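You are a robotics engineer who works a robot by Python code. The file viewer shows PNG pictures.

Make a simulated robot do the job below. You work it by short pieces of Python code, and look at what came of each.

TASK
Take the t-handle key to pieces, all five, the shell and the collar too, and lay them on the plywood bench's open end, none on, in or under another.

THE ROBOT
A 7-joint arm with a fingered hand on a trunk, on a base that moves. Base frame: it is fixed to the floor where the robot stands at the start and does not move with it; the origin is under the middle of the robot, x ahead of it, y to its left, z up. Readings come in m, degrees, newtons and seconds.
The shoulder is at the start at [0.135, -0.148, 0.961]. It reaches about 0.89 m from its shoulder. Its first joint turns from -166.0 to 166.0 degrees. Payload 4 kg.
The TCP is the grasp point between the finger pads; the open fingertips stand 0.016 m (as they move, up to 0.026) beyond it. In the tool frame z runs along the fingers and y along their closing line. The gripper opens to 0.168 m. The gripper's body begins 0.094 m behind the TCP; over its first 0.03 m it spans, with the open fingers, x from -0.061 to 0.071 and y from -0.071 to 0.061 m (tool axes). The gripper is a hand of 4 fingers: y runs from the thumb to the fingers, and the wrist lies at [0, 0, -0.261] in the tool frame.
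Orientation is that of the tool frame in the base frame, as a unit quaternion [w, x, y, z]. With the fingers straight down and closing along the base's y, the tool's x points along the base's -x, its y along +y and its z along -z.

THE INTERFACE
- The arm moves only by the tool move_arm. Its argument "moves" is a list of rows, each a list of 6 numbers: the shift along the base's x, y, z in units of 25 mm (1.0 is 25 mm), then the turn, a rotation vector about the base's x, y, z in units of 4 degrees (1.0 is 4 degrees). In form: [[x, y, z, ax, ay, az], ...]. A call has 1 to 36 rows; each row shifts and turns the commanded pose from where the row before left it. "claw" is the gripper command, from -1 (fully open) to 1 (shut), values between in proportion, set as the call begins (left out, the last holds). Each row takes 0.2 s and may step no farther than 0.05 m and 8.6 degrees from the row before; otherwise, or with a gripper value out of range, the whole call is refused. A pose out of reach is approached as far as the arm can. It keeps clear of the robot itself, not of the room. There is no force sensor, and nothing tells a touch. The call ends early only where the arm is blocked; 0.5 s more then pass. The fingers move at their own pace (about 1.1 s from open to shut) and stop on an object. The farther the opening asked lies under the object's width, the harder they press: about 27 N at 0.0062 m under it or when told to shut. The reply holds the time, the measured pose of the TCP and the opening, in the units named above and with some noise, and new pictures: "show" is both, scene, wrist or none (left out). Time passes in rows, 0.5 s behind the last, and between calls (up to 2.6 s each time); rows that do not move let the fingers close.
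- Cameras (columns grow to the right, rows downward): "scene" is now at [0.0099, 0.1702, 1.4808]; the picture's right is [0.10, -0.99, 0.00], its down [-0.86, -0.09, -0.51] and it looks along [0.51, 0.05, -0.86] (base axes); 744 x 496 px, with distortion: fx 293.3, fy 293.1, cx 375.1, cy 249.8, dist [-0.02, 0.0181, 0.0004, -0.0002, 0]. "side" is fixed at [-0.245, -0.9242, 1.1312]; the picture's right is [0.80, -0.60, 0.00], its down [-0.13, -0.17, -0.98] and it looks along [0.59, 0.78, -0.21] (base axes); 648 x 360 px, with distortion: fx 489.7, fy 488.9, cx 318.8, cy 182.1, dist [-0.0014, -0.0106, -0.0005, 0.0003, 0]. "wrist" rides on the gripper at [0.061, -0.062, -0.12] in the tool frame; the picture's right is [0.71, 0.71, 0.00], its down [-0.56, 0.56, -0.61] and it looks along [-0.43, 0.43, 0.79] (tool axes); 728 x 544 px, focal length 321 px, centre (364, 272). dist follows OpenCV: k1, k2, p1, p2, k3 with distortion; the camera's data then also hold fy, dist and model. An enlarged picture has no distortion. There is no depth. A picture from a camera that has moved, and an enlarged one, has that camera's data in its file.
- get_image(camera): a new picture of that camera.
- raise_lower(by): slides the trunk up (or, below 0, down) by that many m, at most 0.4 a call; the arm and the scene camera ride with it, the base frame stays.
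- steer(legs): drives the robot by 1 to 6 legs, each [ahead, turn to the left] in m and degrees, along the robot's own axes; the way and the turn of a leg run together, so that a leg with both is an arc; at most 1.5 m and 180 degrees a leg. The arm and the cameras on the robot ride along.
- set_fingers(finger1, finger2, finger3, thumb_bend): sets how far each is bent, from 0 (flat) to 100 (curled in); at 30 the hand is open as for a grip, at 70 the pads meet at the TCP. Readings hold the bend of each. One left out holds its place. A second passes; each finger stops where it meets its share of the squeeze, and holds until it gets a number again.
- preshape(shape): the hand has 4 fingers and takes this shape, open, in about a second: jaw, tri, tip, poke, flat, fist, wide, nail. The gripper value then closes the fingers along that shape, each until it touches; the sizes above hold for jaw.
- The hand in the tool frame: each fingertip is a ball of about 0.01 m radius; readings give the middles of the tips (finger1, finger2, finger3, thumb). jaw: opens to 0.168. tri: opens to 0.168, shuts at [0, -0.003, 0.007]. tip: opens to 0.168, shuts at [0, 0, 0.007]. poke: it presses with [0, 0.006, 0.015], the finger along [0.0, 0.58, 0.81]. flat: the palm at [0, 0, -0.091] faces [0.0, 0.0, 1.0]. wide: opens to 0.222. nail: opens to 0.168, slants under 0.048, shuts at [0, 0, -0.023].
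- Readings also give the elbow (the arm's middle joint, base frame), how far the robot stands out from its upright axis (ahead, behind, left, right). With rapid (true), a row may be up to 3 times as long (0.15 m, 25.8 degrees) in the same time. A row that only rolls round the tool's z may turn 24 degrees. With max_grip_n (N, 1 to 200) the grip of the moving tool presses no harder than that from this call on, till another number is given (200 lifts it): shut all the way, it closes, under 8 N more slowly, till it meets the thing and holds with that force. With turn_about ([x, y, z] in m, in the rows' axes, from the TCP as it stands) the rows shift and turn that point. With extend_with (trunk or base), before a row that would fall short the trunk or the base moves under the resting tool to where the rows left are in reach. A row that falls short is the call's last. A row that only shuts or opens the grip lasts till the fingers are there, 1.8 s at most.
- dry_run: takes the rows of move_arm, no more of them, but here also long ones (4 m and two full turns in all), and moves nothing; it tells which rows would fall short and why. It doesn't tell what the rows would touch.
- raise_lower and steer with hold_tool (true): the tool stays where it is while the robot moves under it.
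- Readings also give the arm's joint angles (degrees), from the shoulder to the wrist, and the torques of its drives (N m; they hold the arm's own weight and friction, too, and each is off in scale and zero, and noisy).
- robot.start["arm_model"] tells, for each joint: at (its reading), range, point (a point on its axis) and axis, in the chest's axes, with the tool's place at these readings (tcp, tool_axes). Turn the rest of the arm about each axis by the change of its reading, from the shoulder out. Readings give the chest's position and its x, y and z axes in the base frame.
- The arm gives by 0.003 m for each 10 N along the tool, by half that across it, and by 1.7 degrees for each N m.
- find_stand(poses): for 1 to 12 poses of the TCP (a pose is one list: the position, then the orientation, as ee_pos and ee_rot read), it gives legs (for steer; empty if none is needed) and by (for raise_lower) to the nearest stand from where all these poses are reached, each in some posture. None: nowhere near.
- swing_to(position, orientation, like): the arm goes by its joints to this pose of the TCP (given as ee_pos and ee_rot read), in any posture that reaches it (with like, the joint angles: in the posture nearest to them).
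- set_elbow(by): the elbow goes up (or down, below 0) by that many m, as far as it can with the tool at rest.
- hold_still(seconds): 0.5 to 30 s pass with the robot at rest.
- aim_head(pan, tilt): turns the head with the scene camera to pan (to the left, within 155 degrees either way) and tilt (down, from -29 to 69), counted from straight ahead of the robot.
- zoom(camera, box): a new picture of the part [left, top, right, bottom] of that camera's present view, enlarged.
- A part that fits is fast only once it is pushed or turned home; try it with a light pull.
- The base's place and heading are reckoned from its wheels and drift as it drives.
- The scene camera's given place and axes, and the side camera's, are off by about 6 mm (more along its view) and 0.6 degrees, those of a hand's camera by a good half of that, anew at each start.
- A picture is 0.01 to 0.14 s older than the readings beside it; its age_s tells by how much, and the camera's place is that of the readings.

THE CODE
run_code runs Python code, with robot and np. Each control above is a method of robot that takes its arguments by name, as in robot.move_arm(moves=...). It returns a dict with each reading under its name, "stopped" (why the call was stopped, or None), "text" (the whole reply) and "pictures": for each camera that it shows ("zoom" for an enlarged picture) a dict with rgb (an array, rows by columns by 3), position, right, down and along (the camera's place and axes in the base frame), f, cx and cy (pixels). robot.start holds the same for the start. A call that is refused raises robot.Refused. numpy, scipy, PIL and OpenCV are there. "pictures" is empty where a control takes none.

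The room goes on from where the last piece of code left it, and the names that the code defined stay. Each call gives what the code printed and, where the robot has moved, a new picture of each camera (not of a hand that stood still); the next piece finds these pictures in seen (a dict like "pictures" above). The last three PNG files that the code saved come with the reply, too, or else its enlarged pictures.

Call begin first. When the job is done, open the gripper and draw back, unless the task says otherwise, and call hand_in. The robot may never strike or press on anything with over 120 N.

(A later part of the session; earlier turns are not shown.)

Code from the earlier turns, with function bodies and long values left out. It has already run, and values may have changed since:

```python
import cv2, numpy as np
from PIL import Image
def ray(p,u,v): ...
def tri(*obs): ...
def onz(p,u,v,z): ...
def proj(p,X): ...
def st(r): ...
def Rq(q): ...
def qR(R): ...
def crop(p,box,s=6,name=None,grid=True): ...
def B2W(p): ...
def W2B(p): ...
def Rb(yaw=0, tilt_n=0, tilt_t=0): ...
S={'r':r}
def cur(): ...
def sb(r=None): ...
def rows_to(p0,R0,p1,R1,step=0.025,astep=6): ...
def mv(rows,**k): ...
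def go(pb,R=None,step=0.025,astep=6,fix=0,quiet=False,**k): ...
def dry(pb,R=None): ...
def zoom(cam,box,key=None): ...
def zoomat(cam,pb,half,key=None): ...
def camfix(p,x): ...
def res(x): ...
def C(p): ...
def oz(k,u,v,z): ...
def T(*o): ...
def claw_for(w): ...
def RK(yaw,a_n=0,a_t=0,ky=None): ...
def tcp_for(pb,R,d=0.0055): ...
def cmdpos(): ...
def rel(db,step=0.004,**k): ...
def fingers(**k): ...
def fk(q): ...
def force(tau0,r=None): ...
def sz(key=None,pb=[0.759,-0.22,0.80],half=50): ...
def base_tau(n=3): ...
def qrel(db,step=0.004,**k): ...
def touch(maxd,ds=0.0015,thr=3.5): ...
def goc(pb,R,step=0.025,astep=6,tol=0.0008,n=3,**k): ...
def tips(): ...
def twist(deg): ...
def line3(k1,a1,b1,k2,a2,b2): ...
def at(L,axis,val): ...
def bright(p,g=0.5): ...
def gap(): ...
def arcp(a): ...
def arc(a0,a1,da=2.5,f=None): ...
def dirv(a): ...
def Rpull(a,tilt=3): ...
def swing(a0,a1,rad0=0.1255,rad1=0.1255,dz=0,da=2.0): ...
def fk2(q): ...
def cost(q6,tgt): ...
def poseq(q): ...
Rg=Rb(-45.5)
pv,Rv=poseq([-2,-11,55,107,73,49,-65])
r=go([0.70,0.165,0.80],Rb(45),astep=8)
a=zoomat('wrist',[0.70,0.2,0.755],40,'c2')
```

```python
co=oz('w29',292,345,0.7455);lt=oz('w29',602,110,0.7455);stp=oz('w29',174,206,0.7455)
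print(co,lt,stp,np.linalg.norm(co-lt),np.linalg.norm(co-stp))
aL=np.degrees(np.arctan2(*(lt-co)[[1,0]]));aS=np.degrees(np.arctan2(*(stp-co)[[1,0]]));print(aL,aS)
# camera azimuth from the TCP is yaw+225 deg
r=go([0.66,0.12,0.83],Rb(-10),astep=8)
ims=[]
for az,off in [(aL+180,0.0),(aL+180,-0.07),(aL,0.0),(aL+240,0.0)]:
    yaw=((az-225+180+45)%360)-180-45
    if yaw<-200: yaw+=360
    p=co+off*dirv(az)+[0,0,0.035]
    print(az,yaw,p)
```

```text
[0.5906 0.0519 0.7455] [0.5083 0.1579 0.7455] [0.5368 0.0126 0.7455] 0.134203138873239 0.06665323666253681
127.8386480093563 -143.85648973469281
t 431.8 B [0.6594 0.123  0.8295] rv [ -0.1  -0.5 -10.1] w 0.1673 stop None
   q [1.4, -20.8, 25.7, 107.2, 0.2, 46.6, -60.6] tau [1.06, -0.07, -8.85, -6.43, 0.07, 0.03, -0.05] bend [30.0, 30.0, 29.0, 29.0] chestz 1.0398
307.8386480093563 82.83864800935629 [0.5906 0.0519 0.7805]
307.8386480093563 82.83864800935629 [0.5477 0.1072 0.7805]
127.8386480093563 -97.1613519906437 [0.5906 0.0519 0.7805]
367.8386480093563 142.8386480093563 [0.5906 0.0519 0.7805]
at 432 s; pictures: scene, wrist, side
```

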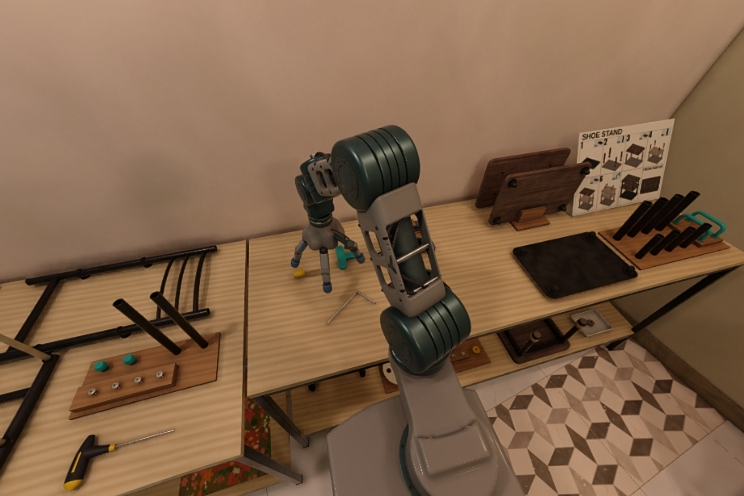

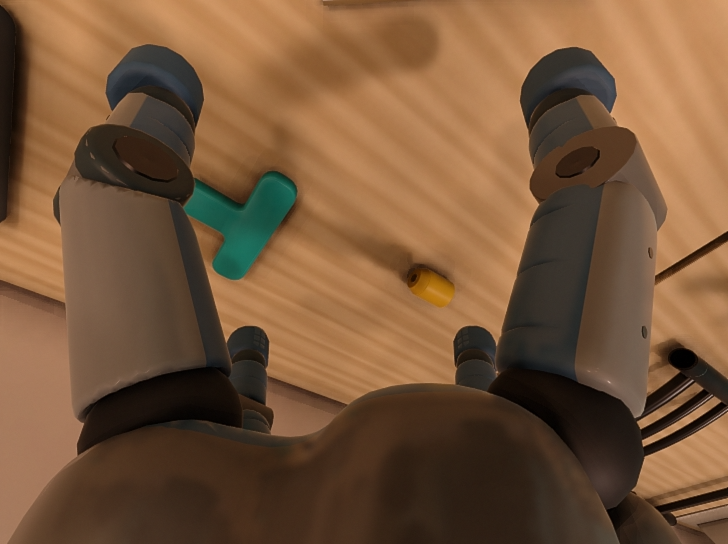

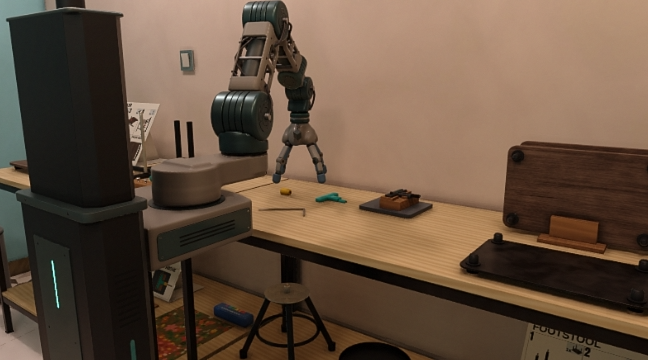

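```python
ims=[]
r=go(co+[0,0,0.07],Rb(-97),astep=8)
r=go(co+[0,0,0.032],Rb(-97));ims.append(bright(zoomat('wrist',co,30),0.7))
r=go(co-0.07*dirv(aL)+[0,0,0.036],Rb(-97));ims.append(bright(zoomat('wrist',co,30),0.7))
r=go(co+[0,0,0.05],Rb(-10),astep=8)
r=go(co+[0,0,0.035],Rb(70),astep=8);ims.append(bright(zoomat('wrist',co,30),0.7))
r=go(co+0.05*dirv(aL+180)+[0,0,0.035],Rb(70));ims.append(bright(zoomat('wrist',co,30),0.7))
Image.fromarray(np.vstack([np.hstack(ims[:2]),np.hstack(ims[2:])])).save('a.png')
```

```text
t 434.5 B [0.5881 0.051  0.8184] rv [  0.1   0.1 -97. ] w 0.1673 stop None
   q [-1.4, -7.3, 13.5, 130.2, -0.2, 36.1, 15.9] tau [0.59, 0.18, -6.54, -5.79, -0.23, 0.2, 0.0] bend [30.0, 30.0, 29.0, 29.0] chestz 1.0417
t 435.4 B [0.5923 0.051  0.7757] rv [  0.    0.3 -97. ] w 0.1673 stop None
   q [-1.6, -7.2, 21.6, 130.1, -0.2, 28.3, 15.9] tau [1.13, 0.16, -7.39, -4.4, -0.22, -0.05, -0.03] bend [30.0, 30.0, 29.0, 29.0] chestz 1.0418
t 436.4 B [ 0.635  -0.0023  0.7806] rv [ -0.1  -0.4 -97.4] w 0.1673 stop None
   q [3.8, -5.2, 26.2, 120.3, 0.3, 33.4, 8.6] tau [0.9, -0.11, -8.64, -5.31, 0.04, -0.05, 0.08] bend [30.0, 30.0, 30.0, 29.0] chestz 1.0417
t 438.9 B [0.5899 0.0497 0.7978] rv [-0.1 -0.1 -9.3] w 0.1673 stop None
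   q [10.6, -26.2, 18.9, 127.8, 0.3, 33.2, -65.2] tau [0.95, 0.4, -7.23, -5.16, -0.14, 0.18, 0.09] bend [30.0, 30.0, 30.0, 29.0] chestz 1.0417
t 441.4 B [0.5913 0.0518 0.7794] rv [-0.4  0.3 69.5] w 0.1673 stop None
   q [20.1, -40.4, 24.6, 123.7, 0.5, 31.9, -139.5] tau [0.5, 0.45, -8.23, -5.77, -0.07, 0.02, 0.08] bend [30.0, 30.0, 30.0, 29.0] chestz 1.0417
t 442.1 B [0.6209 0.0127 0.7795] rv [ 0.6  0.  70.2] w 0.1673 stop None
   q [23.8, -36.5, 28.2, 117.1, -0.6, 35.1, -147.1] tau [0.95, 0.14, -9.06, -5.28, 0.05, -0.12, -0.03] bend [30.0, 30.0, 30.0, 29.0] chestz 1.0417
at 442 s; pictures: scene, wrist, side, a.png
```

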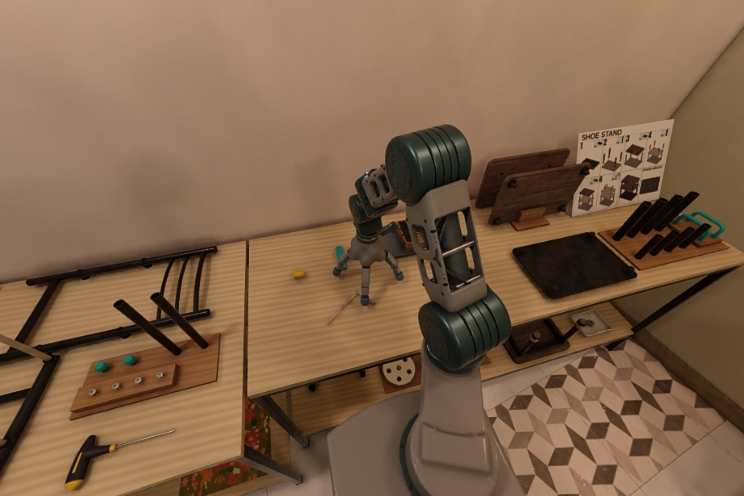

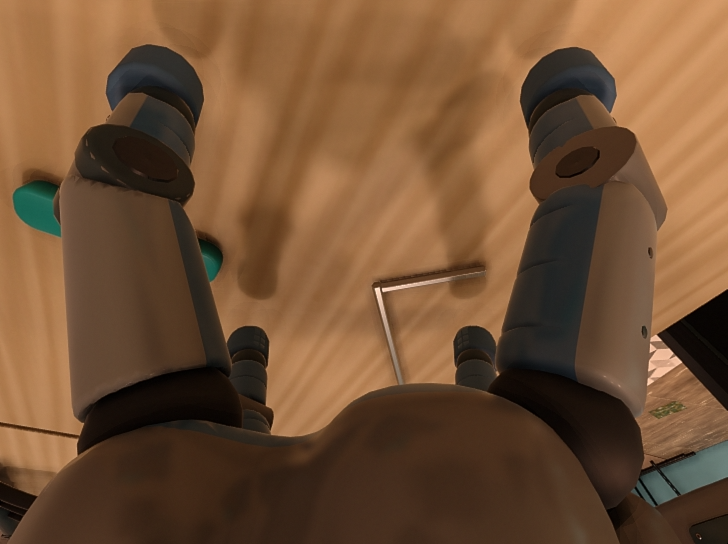

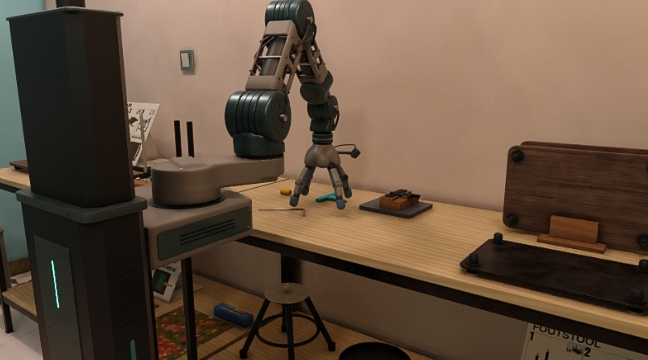

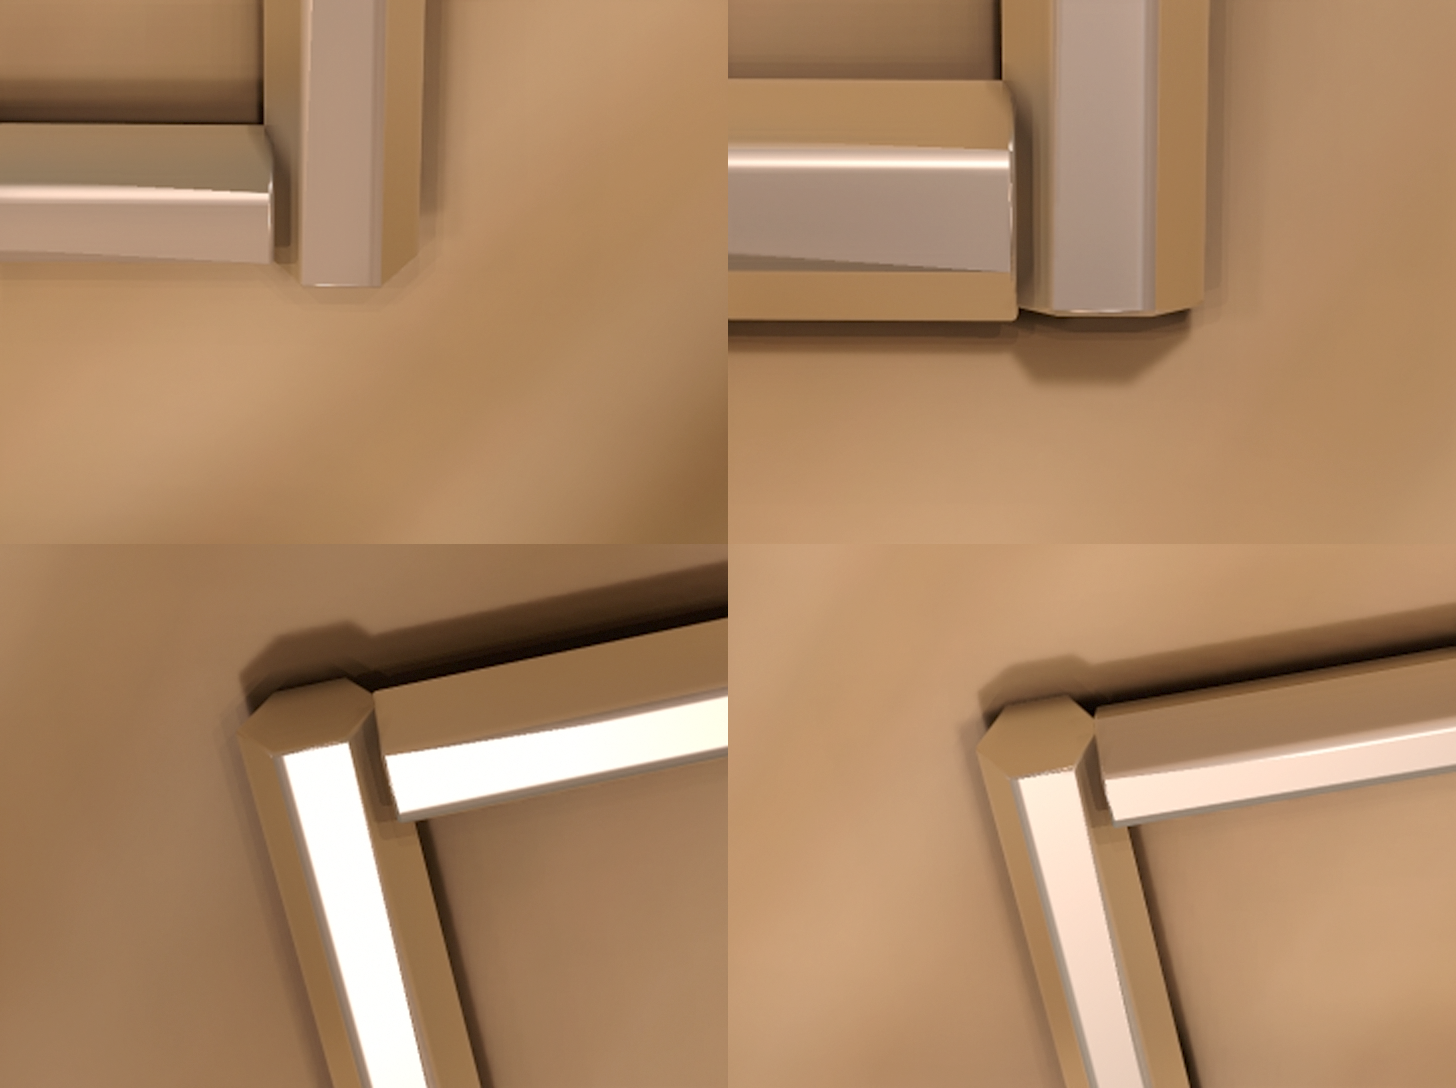

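```python
rel([0,0,0.07],step=0.02)
r=go([0.66,-0.08,0.86],Rb(-10),astep=8)
r=go([0.72,-0.15,0.86],Rb(-90),astep=8)
for n,k,u,v in [('near end','w32',103,148),('far end a','w32',633,140),('far end b','w32',623,195),('groove l','w32',350,300),('groove r','w32',382,300),('spig l','w32',330,440),('spig r','w32',397,440),('spig end','w33',88,270),('back','w33',540,170),('back','w33',505,400),('front','w33',401,150),('front','w33',390,400),('neck end','w33',216,260)]: print(n,oz(k,u,v,0.7908))
print('groove corner',T(('w32',350,147),('w33',481,262)),T(('w32',387,184),('w33',442,293)))
print('end fence',T(('w32',640,257),('w33',358,466)),T(('w32',678,57),('w33',518,468)))
print('neck fence',T(('w32',287,275),('w33',333,185)),T(('w32',288,347),('w33',243,183)))
print('block',T(('w32',612,343),('w33',257,448)))
```

```text
t 443.4 B [0.6207 0.0106 0.8503] rv [ 0.4 -0.1 70.2] w 0.1673 stop None
   q [23.7, -36.5, 17.5, 115.6, -0.6, 47.0, -146.9] tau [0.56, 0.44, -7.79, -6.87, -0.22, 0.08, 0.01] bend [30.0, 30.0, 30.0, 29.0] chestz 1.0417
t 446.0 B [ 0.6595 -0.0775  0.8602] rv [  0.1   0.1 -10.4] w 0.1673 stop None
   q [20.5, -17.3, 20.8, 108.3, -0.2, 50.9, -82.7] tau [0.47, -0.27, -8.95, -6.9, -0.01, 0.11, -0.04] bend [30.0, 30.0, 30.0, 29.0] chestz 1.0417
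t 448.5 B [ 0.7193 -0.151   0.8606] rv [  0.    0.1 -89.6] w 0.1673 stop None
   q [13.9, 0.6, 34.2, 86.8, 0.1, 59.1, -15.0] tau [0.72, 0.22, -10.75, -7.62, 0.04, 0.02, 0.06] bend [30.0, 30.0, 30.0, 29.0] chestz 1.0417
near end [ 0.7122 -0.1551  0.7908]
far end a [ 0.8106 -0.1529  0.7908]
far end b [ 0.8106 -0.1635  0.7908]
groove l [ 0.7578 -0.1866  0.7908]
groove r [ 0.7644 -0.1866  0.7908]
spig l [ 0.7527 -0.2234  0.7908]
spig r [ 0.7683 -0.2233  0.7908]
spig end [ 0.7599 -0.2336  0.7908]
back [ 0.7384 -0.1465  0.7908]
back [ 0.7924 -0.1474  0.7908]
front [ 0.7347 -0.1724  0.7908]
front [ 0.7924 -0.1729  0.7908]
neck end [ 0.7575 -0.2081  0.7908]
groove corner (array([ 0.7583, -0.1553,  0.7893]), array([0.0003, 0.0003])) (array([ 0.7654, -0.1626,  0.7893]), array([0.0004, 0.0004]))
end fence (array([ 0.8186, -0.18  ,  0.7836]), array([0., 0.])) (array([ 0.8183, -0.1404,  0.7841]), array([0.0005, 0.0005]))
neck fence (array([ 0.7445, -0.1848,  0.784 ]), array([0.0003, 0.0003])) (array([ 0.7438, -0.2021,  0.7848]), array([0.0003, 0.0003]))
block (array([ 0.8184, -0.2052,  0.7771]), array([0.0001, 0.0001]))
at 448 s; pictures: scene, wrist, side
```

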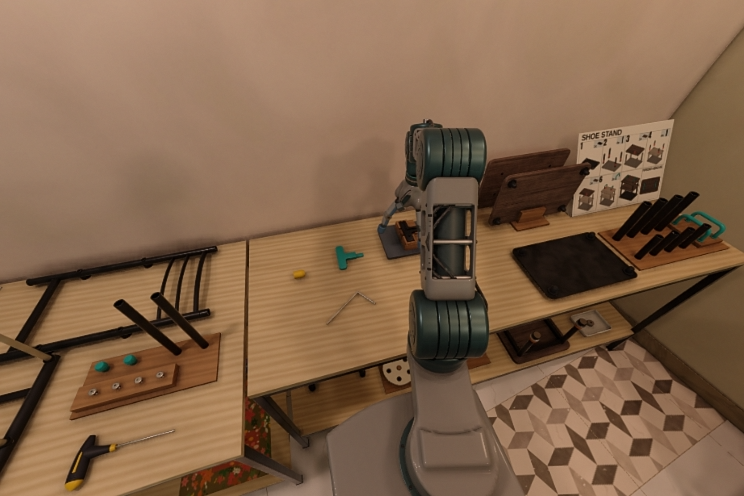

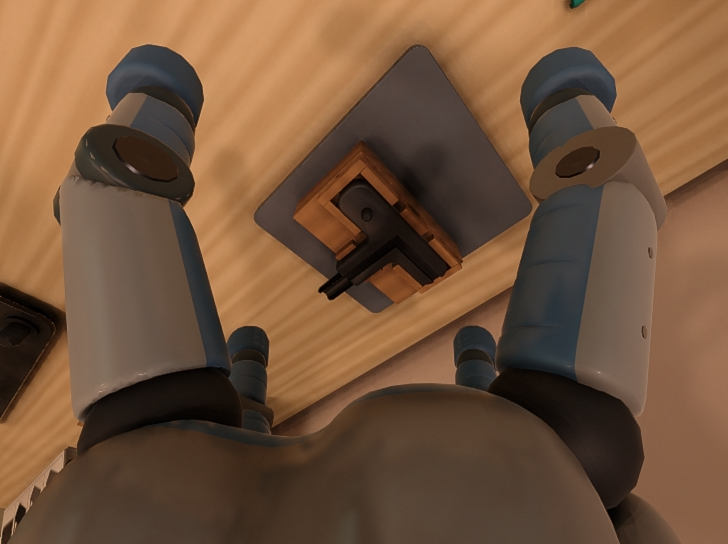

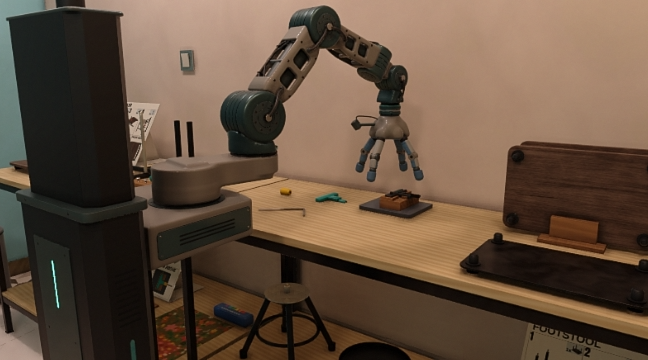

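```python
Rk=RK(-90,1.5,0,ky=-0.7)
r=mv([[0]*6]*3,claw=claw_for(0.117),max_grip_n=12)
r=goc([0.761,-0.1605,0.83],Rk,step=0.015)
r=goc([0.761,-0.1605,0.811],Rk,step=0.006);print(tips())
zoomat('side',[0.76,-0.19,0.795],42,'s40')
zoomat('wrist',[0.76,-0.18,0.79],200,'w40')
```

```text
t 452.1 B [ 0.761  -0.1602  0.8294] rv [  1.2   1.2 -90.8] w 0.1175 stop None
   q [14.2, 1.4, 46.9, 71.2, -3.4, 62.3, -11.9] tau [0.91, 0.14, -12.6, -6.98, -0.28, -0.06, 0.03] bend [42.0, 42.0, 42.0, 42.0] chestz 1.0417
t 454.6 B [ 0.762  -0.1595  0.8111] rv [  1.2   1.2 -90.8] w 0.1175 stop None
   q [14.2, 1.4, 49.0, 71.4, -3.1, 60.1, -12.2] tau [0.62, 0.18, -12.5, -7.59, -0.25, 0.19, 0.03] bend [42.0, 42.0, 42.0, 42.0] chestz 1.0417
[[ 0.7632 -0.0923  0.8059]
 [ 0.8301 -0.1596  0.8054]
 [ 0.7609 -0.2272  0.8019]
 [ 0.6942 -0.1588  0.8044]]
at 455 s; pictures: scene, wrist, side, 732_zoom.png, 734_zoom.png
```

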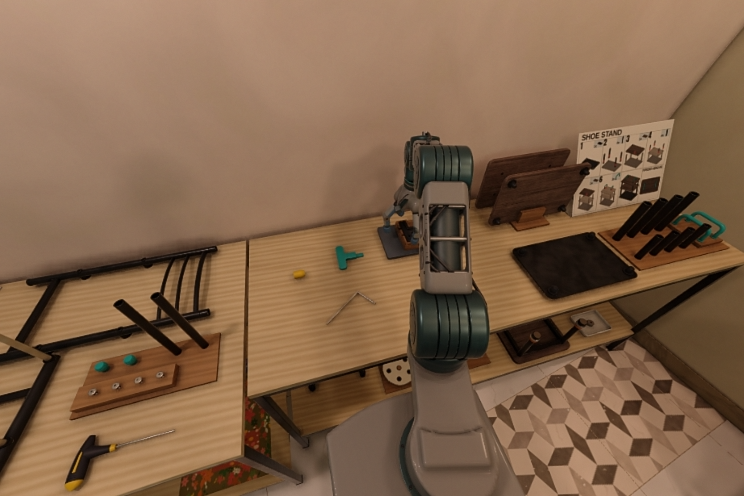

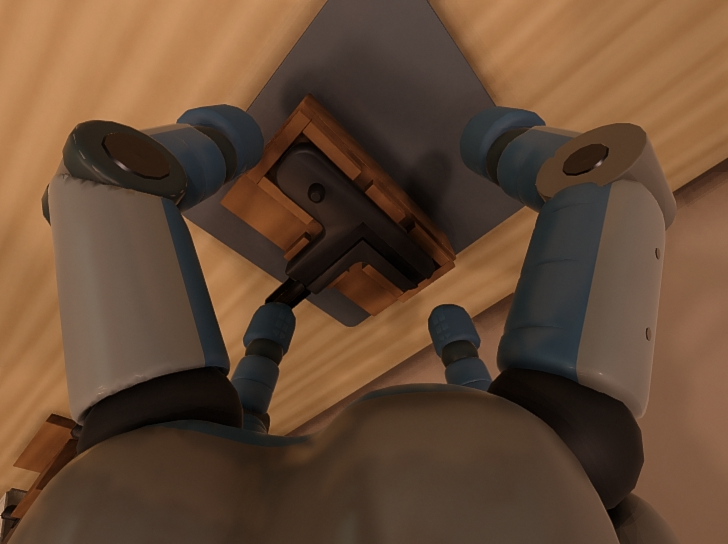

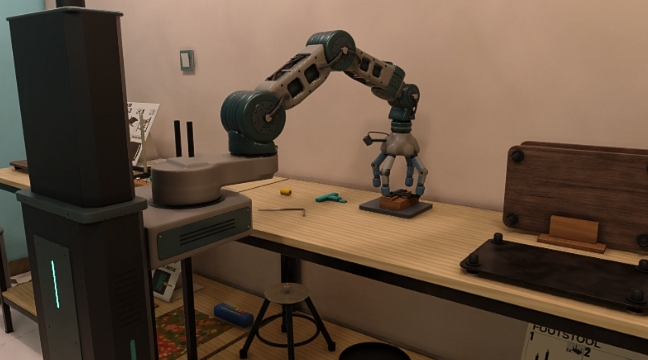

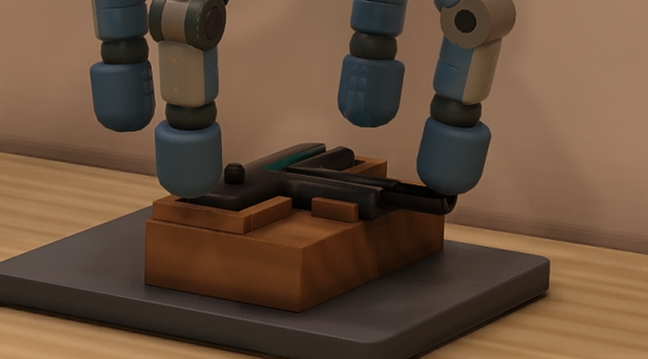

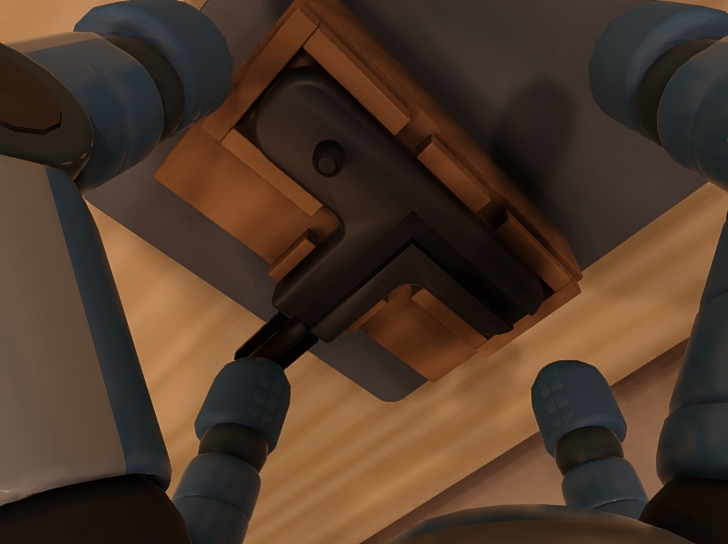

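```python
t0=base_tau(2);ims=[]
for d in [0.003,0.002,0.002,0.002]:
    r=qrel([-0.0002,0,-d],step=0.001);print(W2B(r['ee_pos']),force(t0).round(1),tips()[2])
    ims.append(zoomat('side',[0.76,-0.19,0.795],42)['rgb'])
Image.fromarray(np.vstack([np.hstack(ims[:2]),np.hstack(ims[2:])])).save('seq.png')
print(tips())
```

```text
[ 0.7631 -0.1614  0.8084] [ 0.   0.4 -0.5] [ 0.762  -0.2291  0.7992]
[ 0.7617 -0.159   0.8071] [ 0.5 -0.  -1. ] [ 0.7604 -0.2274  0.7983]
[ 0.7616 -0.1611  0.8047] [ 0.   1.  -0.6] [ 0.7603 -0.2291  0.7962]
[ 0.7617 -0.1605  0.8027] [-0.5  0.9 -0.6] [ 0.7604 -0.2285  0.7942]
[[ 0.7629 -0.0932  0.7975]
 [ 0.8297 -0.1606  0.797 ]
 [ 0.7604 -0.2285  0.7942]
 [ 0.6939 -0.1596  0.796 ]]
at 459 s; pictures: scene, wrist, side, seq.png
```

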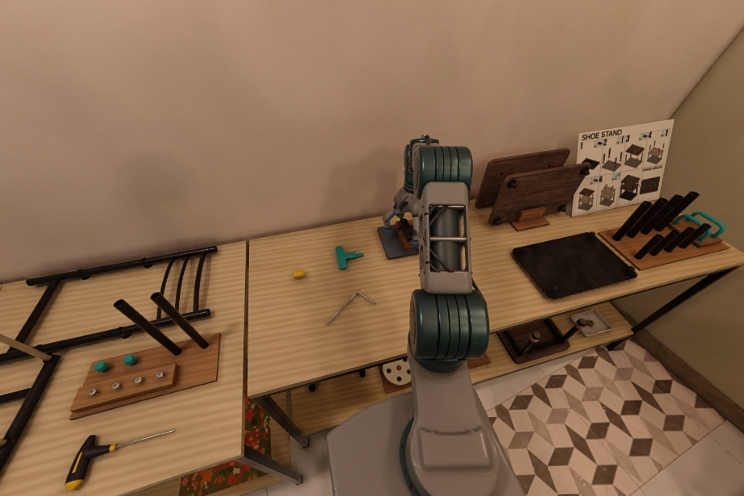

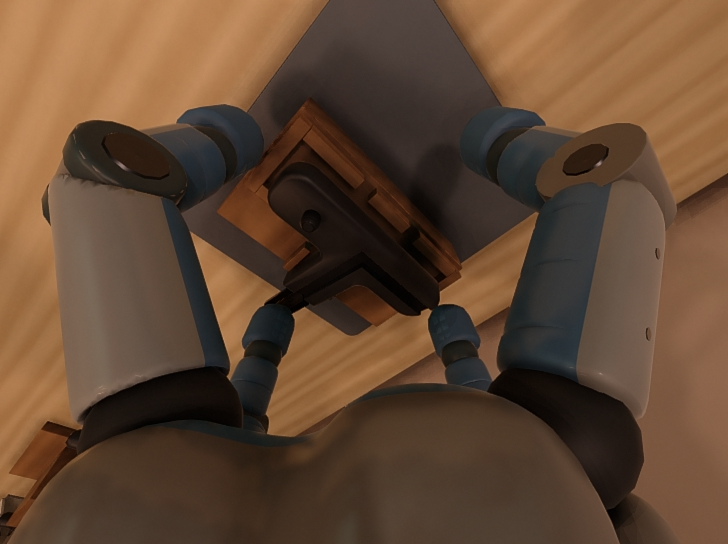

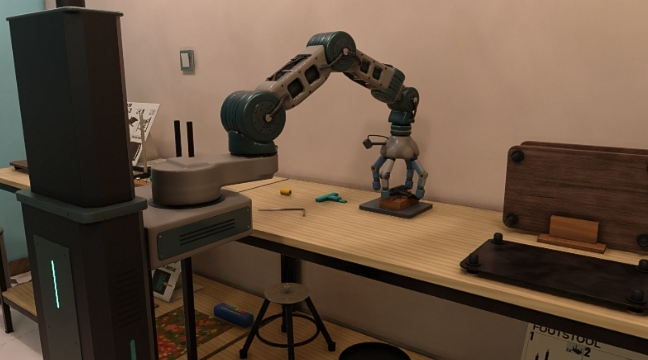

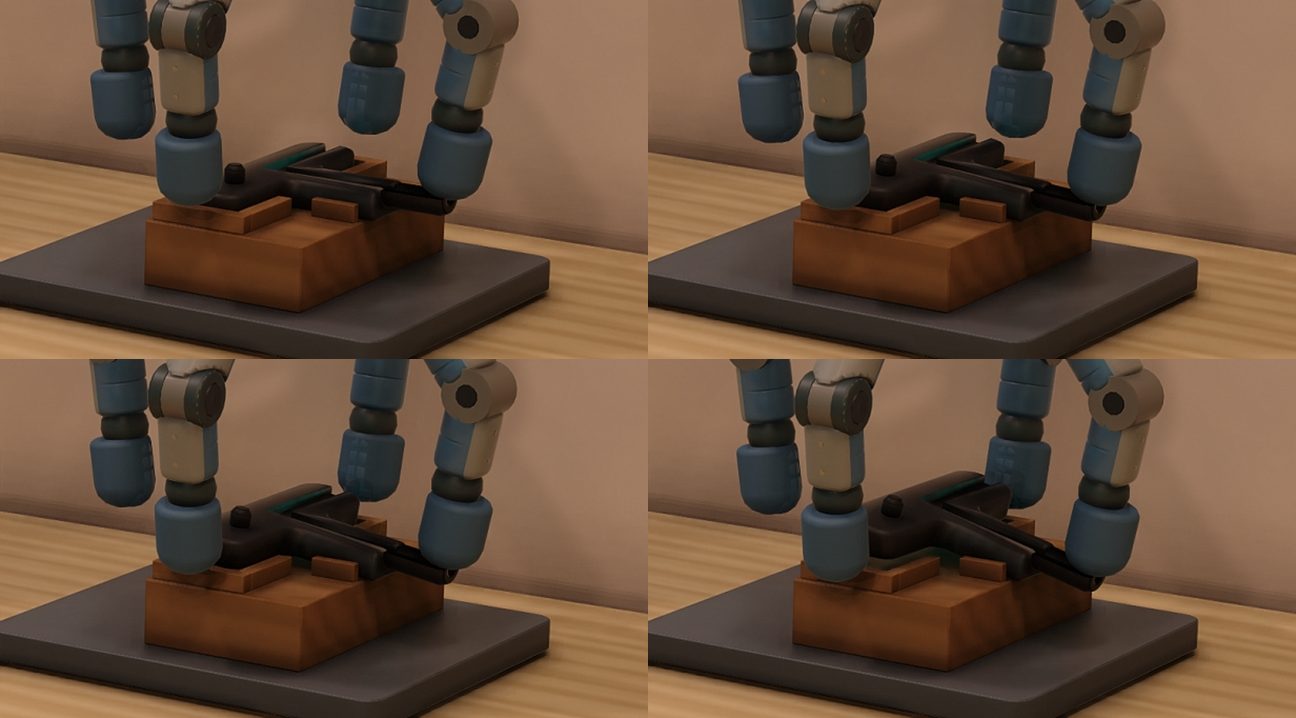

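```python
r=robot.set_fingers(finger2=58,thumb_bend=58);S['r']=r
r=robot.hold_still(seconds=1.0);S['r']=r;sb();print(tips())
zoomat('wrist',[0.76,-0.18,0.795],200,'w41')
rel([0,0,0.008],step=0.002);print(tips())
zoomat('side',[0.76,-0.19,0.80],42)
r=robot.hold_still(seconds=2.0);S['r']=r
zoomat('side',[0.76,-0.19,0.80],42)
```

```text
t 461.3 B [ 0.7598 -0.1604  0.8029] rv [  1.    1.4 -90.8] w 0.0715 stop None
   q [14.2, 1.4, 49.5, 72.4, -2.7, 58.8, -12.3] tau [0.21, -0.29, -12.72, -8.87, -0.61, -1.77, -0.08] bend [42.0, 46.0, 42.0, 49.0] chestz 1.0417
[[ 0.7611 -0.0931  0.7977]
 [ 0.8206 -0.1609  0.7956]
 [ 0.7585 -0.2283  0.7946]
 [ 0.7061 -0.159   0.7962]]
t 462.4 B [ 0.7583 -0.1601  0.8083] rv [  0.8   1.4 -90.7] w 0.0716 stop None
   q [14.2, 1.4, 48.9, 72.2, -2.8, 59.6, -12.5] tau [-0.43, -0.66, -13.55, -9.61, -0.83, -1.55, -0.1] bend [42.0, 46.0, 43.0, 49.0] chestz 1.0417
[[ 0.7594 -0.0929  0.803 ]
 [ 0.8191 -0.1606  0.8009]
 [ 0.7581 -0.2259  0.7995]
 [ 0.7046 -0.1589  0.8017]]
at 464 s; pictures: scene, wrist, side, 754_zoom.png, 757_zoom.png, 760_zoom.png
```

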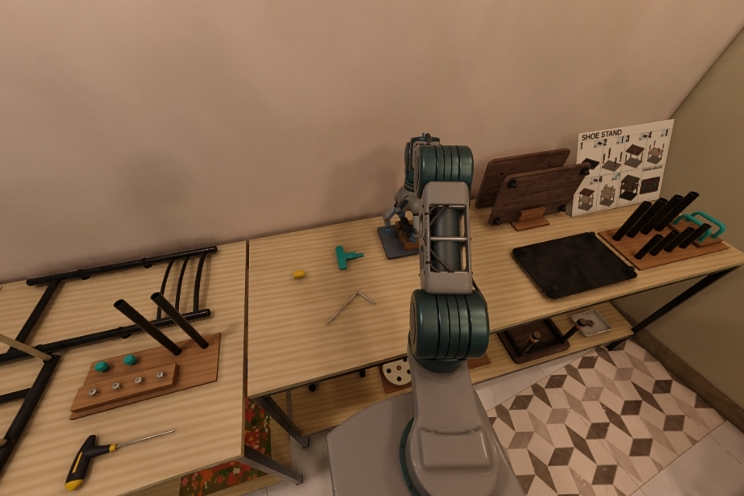

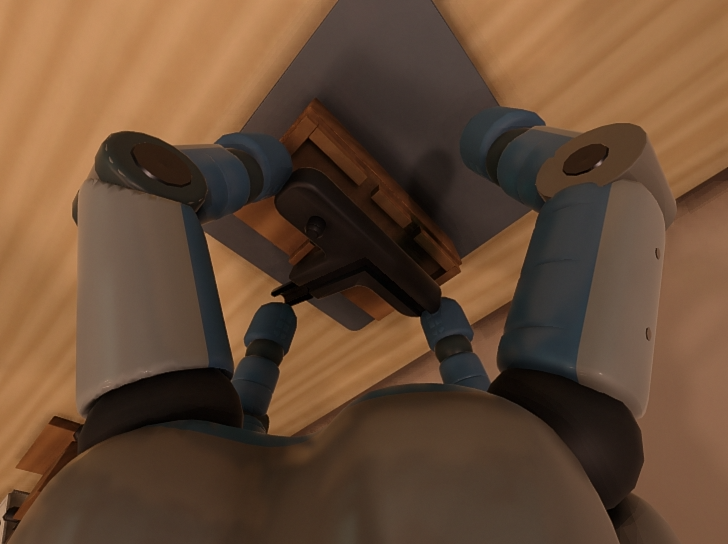

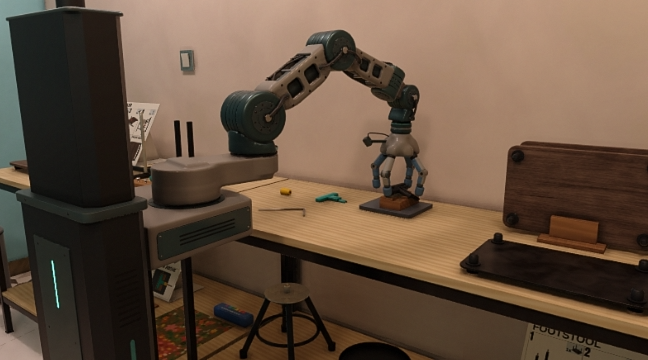

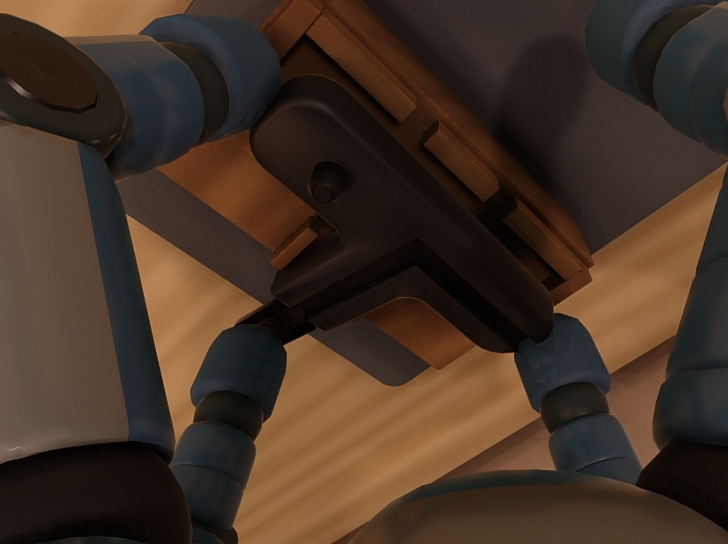

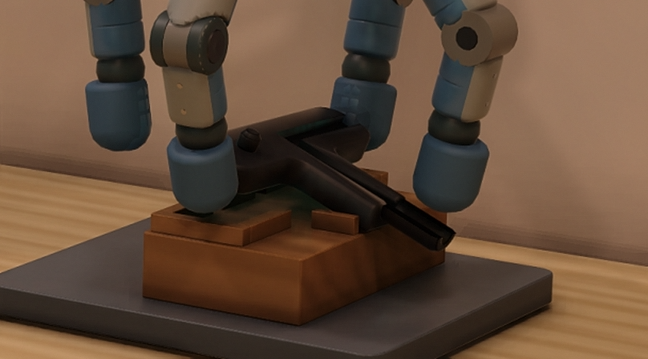

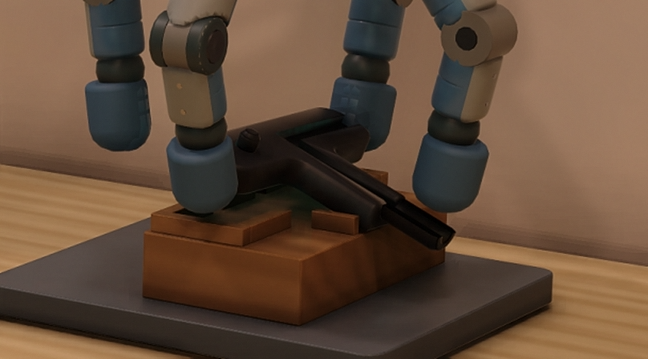

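```python
print(force(t0).round(1),cmdpos())
for i in range(4):
    r=qrel([-0.0015,0,0]);F=force(t0);print(W2B(r['ee_pos']),F.round(1),r['joint torques'])
    if F[0]<1.2: break
zoomat('side',[0.76,-0.19,0.80],42)
rel([0,0,0.008],step=0.002);print(force(t0).round(1),tips())
zoomat('side',[0.76,-0.19,0.80],42)
zoomat('wrist',[0.76,-0.18,0.80],200,'w41')
```

```text
[ 6.7  0.5 -0. ] [ 0.7615 -0.1604  0.81  ]
[ 0.7585 -0.162   0.8078] [ 4.1 -0.2 -0.2] [0.53, -0.08, -13.51, -8.41, -0.59, -1.01, -0.1]
[ 0.758  -0.162   0.8083] [ 2.8 -0.1 -0.1] [0.5, 0.03, -13.25, -8.05, -0.34, -0.68, -0.06]
[ 0.7563 -0.1608  0.8102] [ 1.1  0.  -0.4] [0.63, 0.09, -12.74, -7.34, -0.12, -0.23, -0.05]
t 467.1 B [ 0.7576 -0.1603  0.8184] rv [  1.2   1.  -90.5] w 0.0699 stop None
   q [14.3, 1.4, 47.1, 73.6, -2.9, 59.6, -12.8] tau [0.69, 0.26, -12.57, -7.77, -0.25, 0.2, 0.04] bend [42.0, 45.0, 43.0, 50.0] chestz 1.0417
[-0.3  0.3  0.8] [[ 0.7586 -0.0931  0.813 ]
 [ 0.8207 -0.1604  0.8115]
 [ 0.7577 -0.2262  0.8097]
 [ 0.707  -0.1596  0.8103]]
at 467 s; pictures: scene, wrist, side, 767_zoom.png, 770_zoom.png, 772_zoom.png
```

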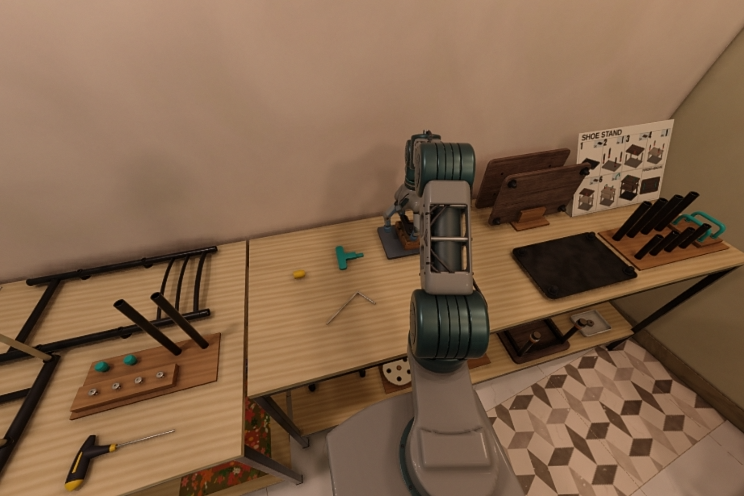

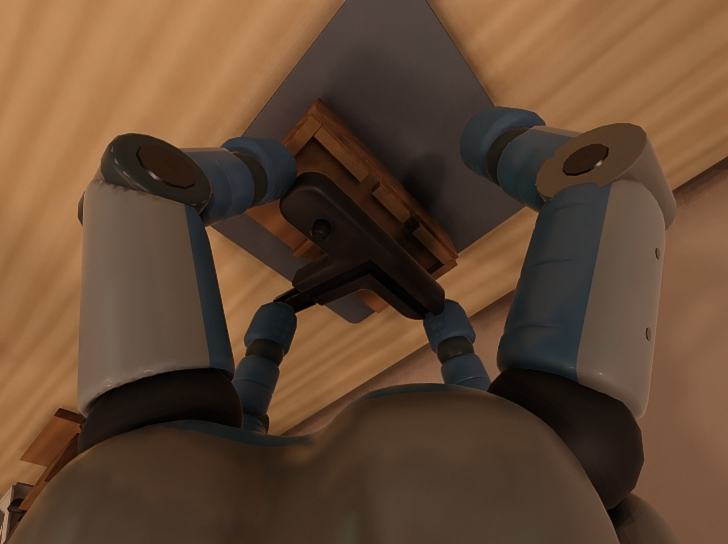

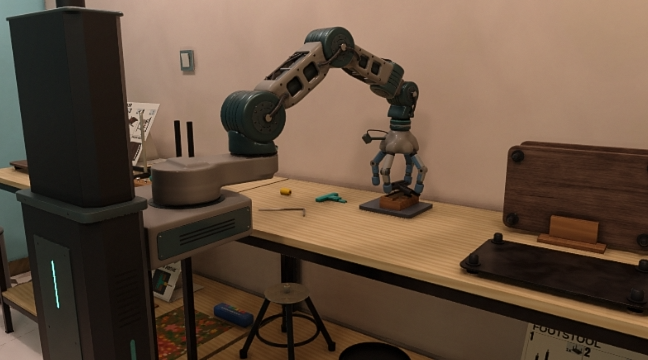

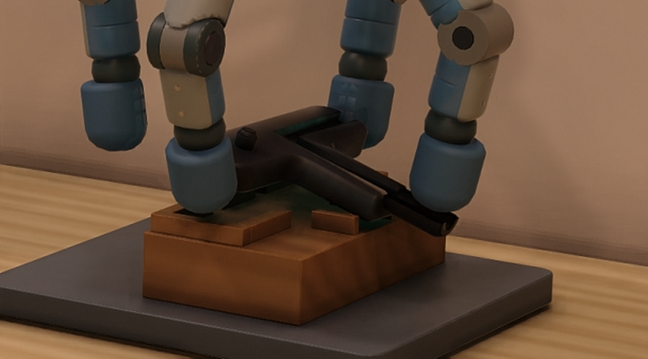

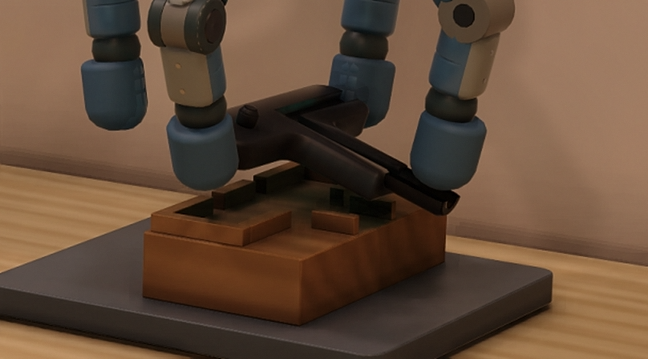

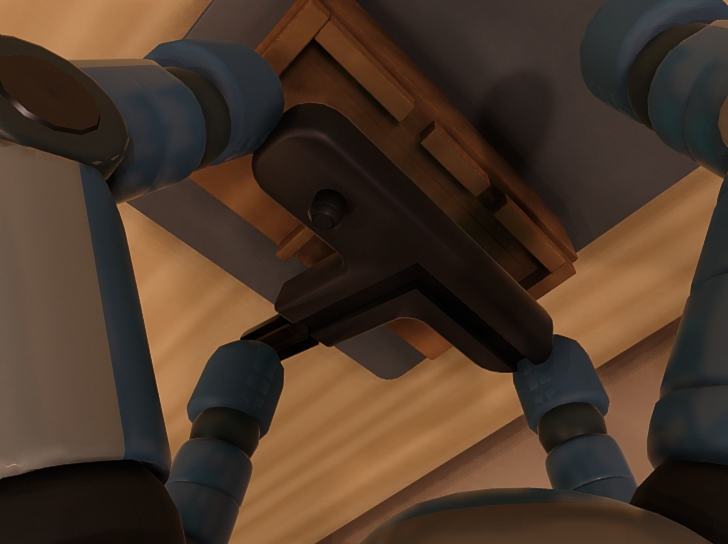

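```python
rel([0,0,0.022],step=0.004)
Rk=RK(-90,0,0,ky=0)
r=go([0.66,-0.05,0.825],Rk,step=0.012);print(tips())
zoomat('side',[0.76,-0.17,0.785],40)
r=go([0.595,0.2,0.81],Rk,step=0.012)
fingers(finger1=10,finger3=10)
r=goc([0.595,0.2,0.79],Rk,step=0.005,tol=0.002,n=1);print(tips())
zoomat('wrist',[0.595,0.18,0.77],220,'w42')
zoomat('scene',[0.595,0.18,0.77],50)
```

```text
t 468.7 B [ 0.7571 -0.1593  0.8405] rv [  1.2   1.  -90.5] w 0.0699 stop None
   q [14.2, 1.5, 44.9, 72.7, -3.2, 62.6, -12.5] tau [0.71, 0.36, -12.5, -7.9, -0.29, 0.22, 0.05] bend [42.0, 45.0, 43.0, 50.0] chestz 1.0417
t 471.7 B [ 0.6595 -0.0519  0.826 ] rv [  0.4   0.3 -90. ] w 0.0699 stop None
   q [6.8, -1.4, 23.9, 112.1, -0.6, 44.0, -5.1] tau [1.01, 0.25, -8.64, -6.92, -0.28, 0.22, -0.01] bend [42.0, 45.0, 43.0, 50.0] chestz 1.0417
[[ 0.6599  0.0153  0.8196]
 [ 0.7225 -0.0515  0.8191]
 [ 0.6601 -0.1178  0.8183]
 [ 0.6088 -0.0517  0.8179]]
t 476.6 B [0.5969 0.2013 0.8103] rv [ -0.1   0.  -90.1] w 0.0699 stop None
   q [-18.1, -7.9, 22.3, 118.5, 0.1, 39.3, 25.9] tau [0.78, 0.35, -8.33, -5.77, -0.24, -0.05, 0.02] bend [42.0, 45.0, 43.0, 50.0] chestz 1.0417
t 477.7 B [0.5969 0.2014 0.8101] rv [ -0.1   0.  -90.1] w 0.0878 stop None
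   q [-18.1, -7.9, 22.3, 118.5, 0.1, 39.3, 25.9] tau [0.57, 0.24, -8.35, -5.93, -0.13, 0.05, 0.01] bend [32.0, 45.0, 33.0, 50.0] chestz 1.0417
   [[0.0889, 0.0002, 0.0038], [0.0003, 0.063, 0.007], [-0.0869, 0.0002, 0.004], [0.0001, -0.0507, 0.008]]
t 479.0 B [0.5935 0.1991 0.7897] rv [ -0.1   0.  -90.1] w 0.0886 stop None
   q [-18.0, -7.9, 25.2, 119.5, 0.1, 35.4, 26.0] tau [0.98, 0.04, -8.74, -5.44, -0.17, -0.03, 0.01] bend [32.0, 45.0, 33.0, 50.0] chestz 1.0417
[[0.5941 0.2892 0.7855]
 [0.6565 0.1993 0.7826]
 [0.5928 0.1117 0.7865]
 [0.5428 0.1993 0.7818]]
at 479 s; pictures: scene, wrist, side, 777_zoom.png, 782_zoom.png, 784_zoom.png
```

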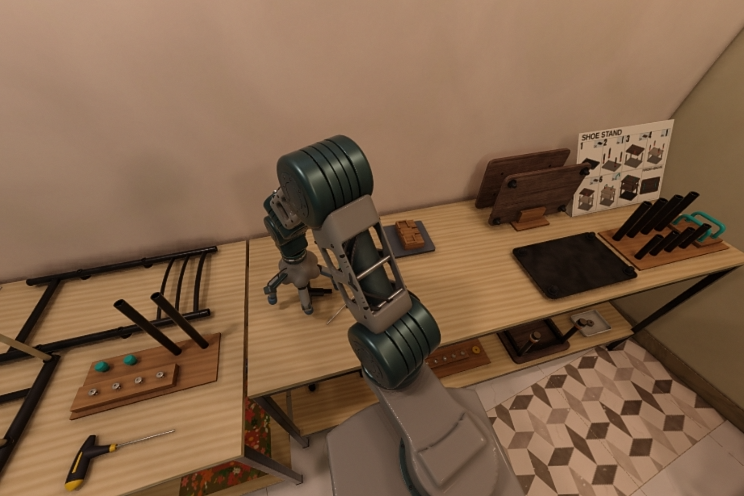

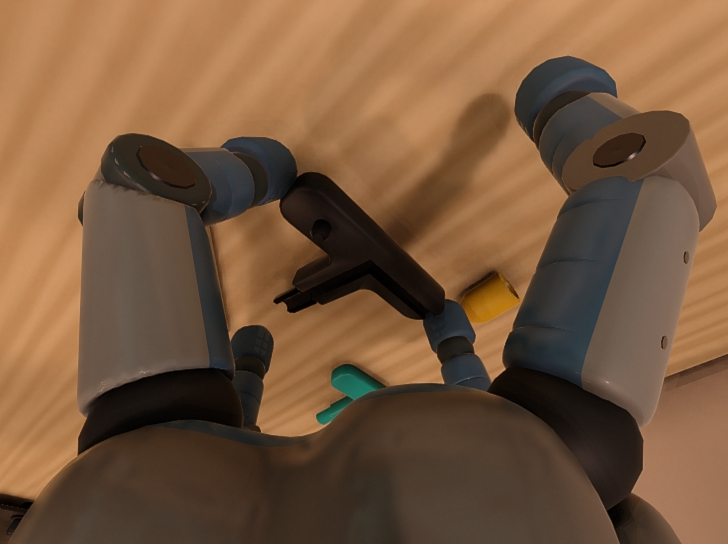

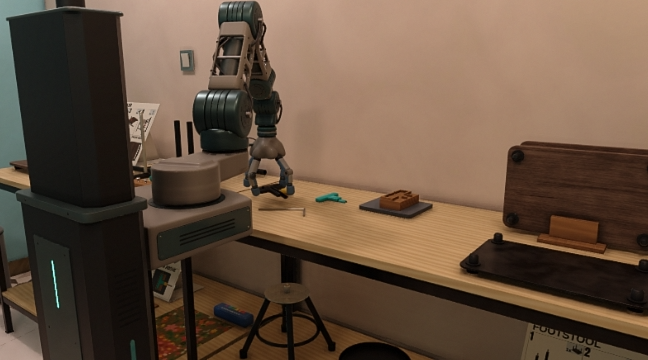

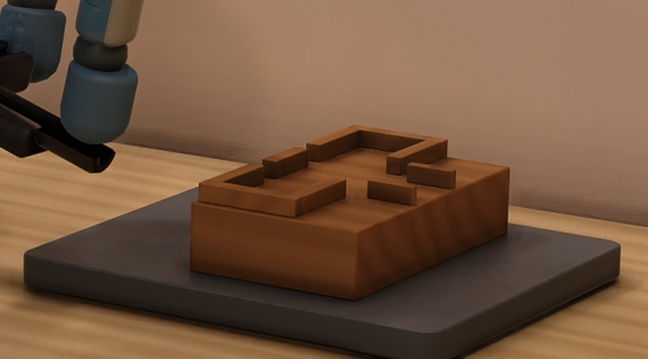

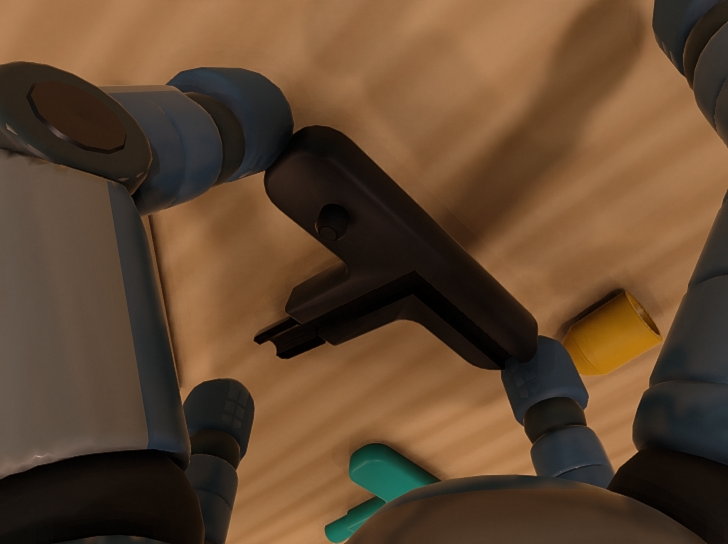

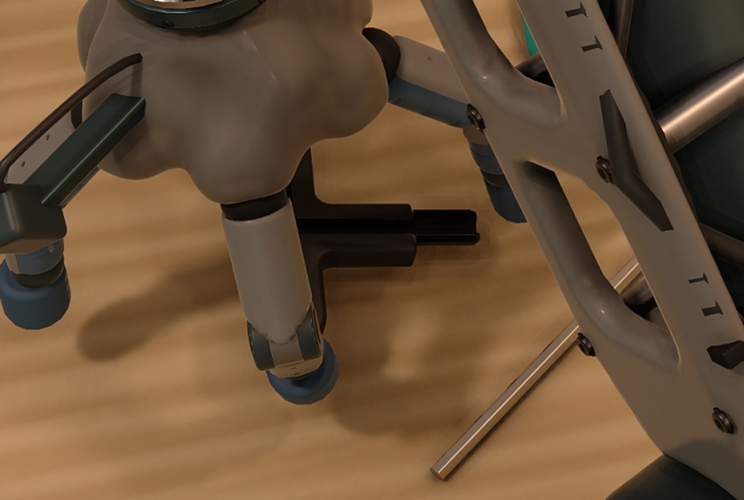

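```python
fingers(finger1=5,finger3=5)
r=robot.hold_still(seconds=1.0);S['r']=r
rel([-0.002,0.003,-0.024],step=0.002);print(tips())
print(touch(0.009,ds=0.0015,thr=2.5));print(tips())
zoomat('wrist',[0.595,0.18,0.75],220,'w42')
rel([0,0,0.002])
r=robot.set_fingers(finger2=42,thumb_bend=46);S['r']=r
r=robot.hold_still(seconds=0.7);S['r']=r;print(tips())
rel([0,0,0.06],step=0.01)
r=go([0.60,0.19,0.83],Rb(-45),astep=8,claw=claw_for(0.12))
zoomat('wrist',[0.595,0.18,0.75],150,'w43')
```

```text
t 480.0 B [0.5935 0.1991 0.79  ] rv [ -0.1   0.  -90.1] w 0.1031 stop None
   q [-18.0, -7.9, 25.2, 119.5, 0.1, 35.4, 26.0] tau [0.76, 0.18, -8.43, -5.68, -0.12, 0.07, 0.04] bend [20.0, 45.0, 23.0, 50.0] chestz 1.0417
   [[0.106, -0.0004, -0.0033], [0.0003, 0.063, 0.007], [-0.1035, 0.0001, -0.0024], [0.0001, -0.0507, 0.008]]
t 483.9 B [0.5923 0.2031 0.7662] rv [ -0.1   0.  -89.9] w 0.1055 stop None
   q [-18.4, -8.0, 29.2, 119.5, 0.1, 31.4, 26.4] tau [0.99, 0.32, -8.55, -5.52, -0.1, 0.01, -0.01] bend [19.0, 45.0, 21.0, 50.0] chestz 1.0417
[[0.5923 0.3106 0.7707]
 [0.6553 0.2035 0.7591]
 [0.592  0.0982 0.7681]
 [0.5416 0.2032 0.7583]]
   z 0.7635 F [ 0.4  0.3 -0.5]
   z 0.7630 F [0.3 0.3 0.1]
   z 0.7619 F [ 0.4  0.5 -0.5]
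   z 0.7590 F [-0.  -0.1 -0.4]
   z 0.7588 F [ 0.5 -0.1 -0.8]
   z 0.7574 F [ 0.5  0.5 -1.9]
False
[[0.592  0.3106 0.762 ]
 [0.6546 0.2033 0.7502]
 [0.5911 0.0982 0.7592]
 [0.5409 0.2033 0.7495]]
t 488.3 B [0.5925 0.2033 0.7591] rv [ -0.1   0.1 -90.1] w 0.1054 stop None
   q [-18.5, -8.0, 30.2, 119.6, 0.1, 30.3, 26.5] tau [0.54, 0.22, -8.89, -4.79, -0.09, -0.05, 0.05] bend [19.0, 44.0, 21.0, 50.0] chestz 1.0417
[[0.5924 0.324  0.7703]
 [0.6603 0.2037 0.7516]
 [0.5927 0.0848 0.7677]
 [0.5324 0.2036 0.7521]]
t 491.9 B [0.5922 0.2045 0.8203] rv [  0.    0.  -90.1] w 0.1283 stop None
   q [-18.5, -8.0, 20.3, 119.2, 0.1, 40.5, 26.5] tau [0.54, 0.37, -8.27, -6.27, -0.12, 0.22, 0.04] bend [0.0, 42.0, 6.0, 46.0] chestz 1.0417
t 493.6 B [0.6003 0.1881 0.8276] rv [  0.    0.  -44.9] w 0.1208 stop None
   q [-10.7, -16.8, 19.8, 117.6, 0.1, 42.5, -17.7] tau [0.64, 0.5, -8.14, -6.23, -0.07, 0.11, 0.06] bend [41.0, 41.0, 41.0, 41.0] chestz 1.0417
at 494 s; pictures: scene, wrist, side, 798_zoom.png, 805_zoom.png
```

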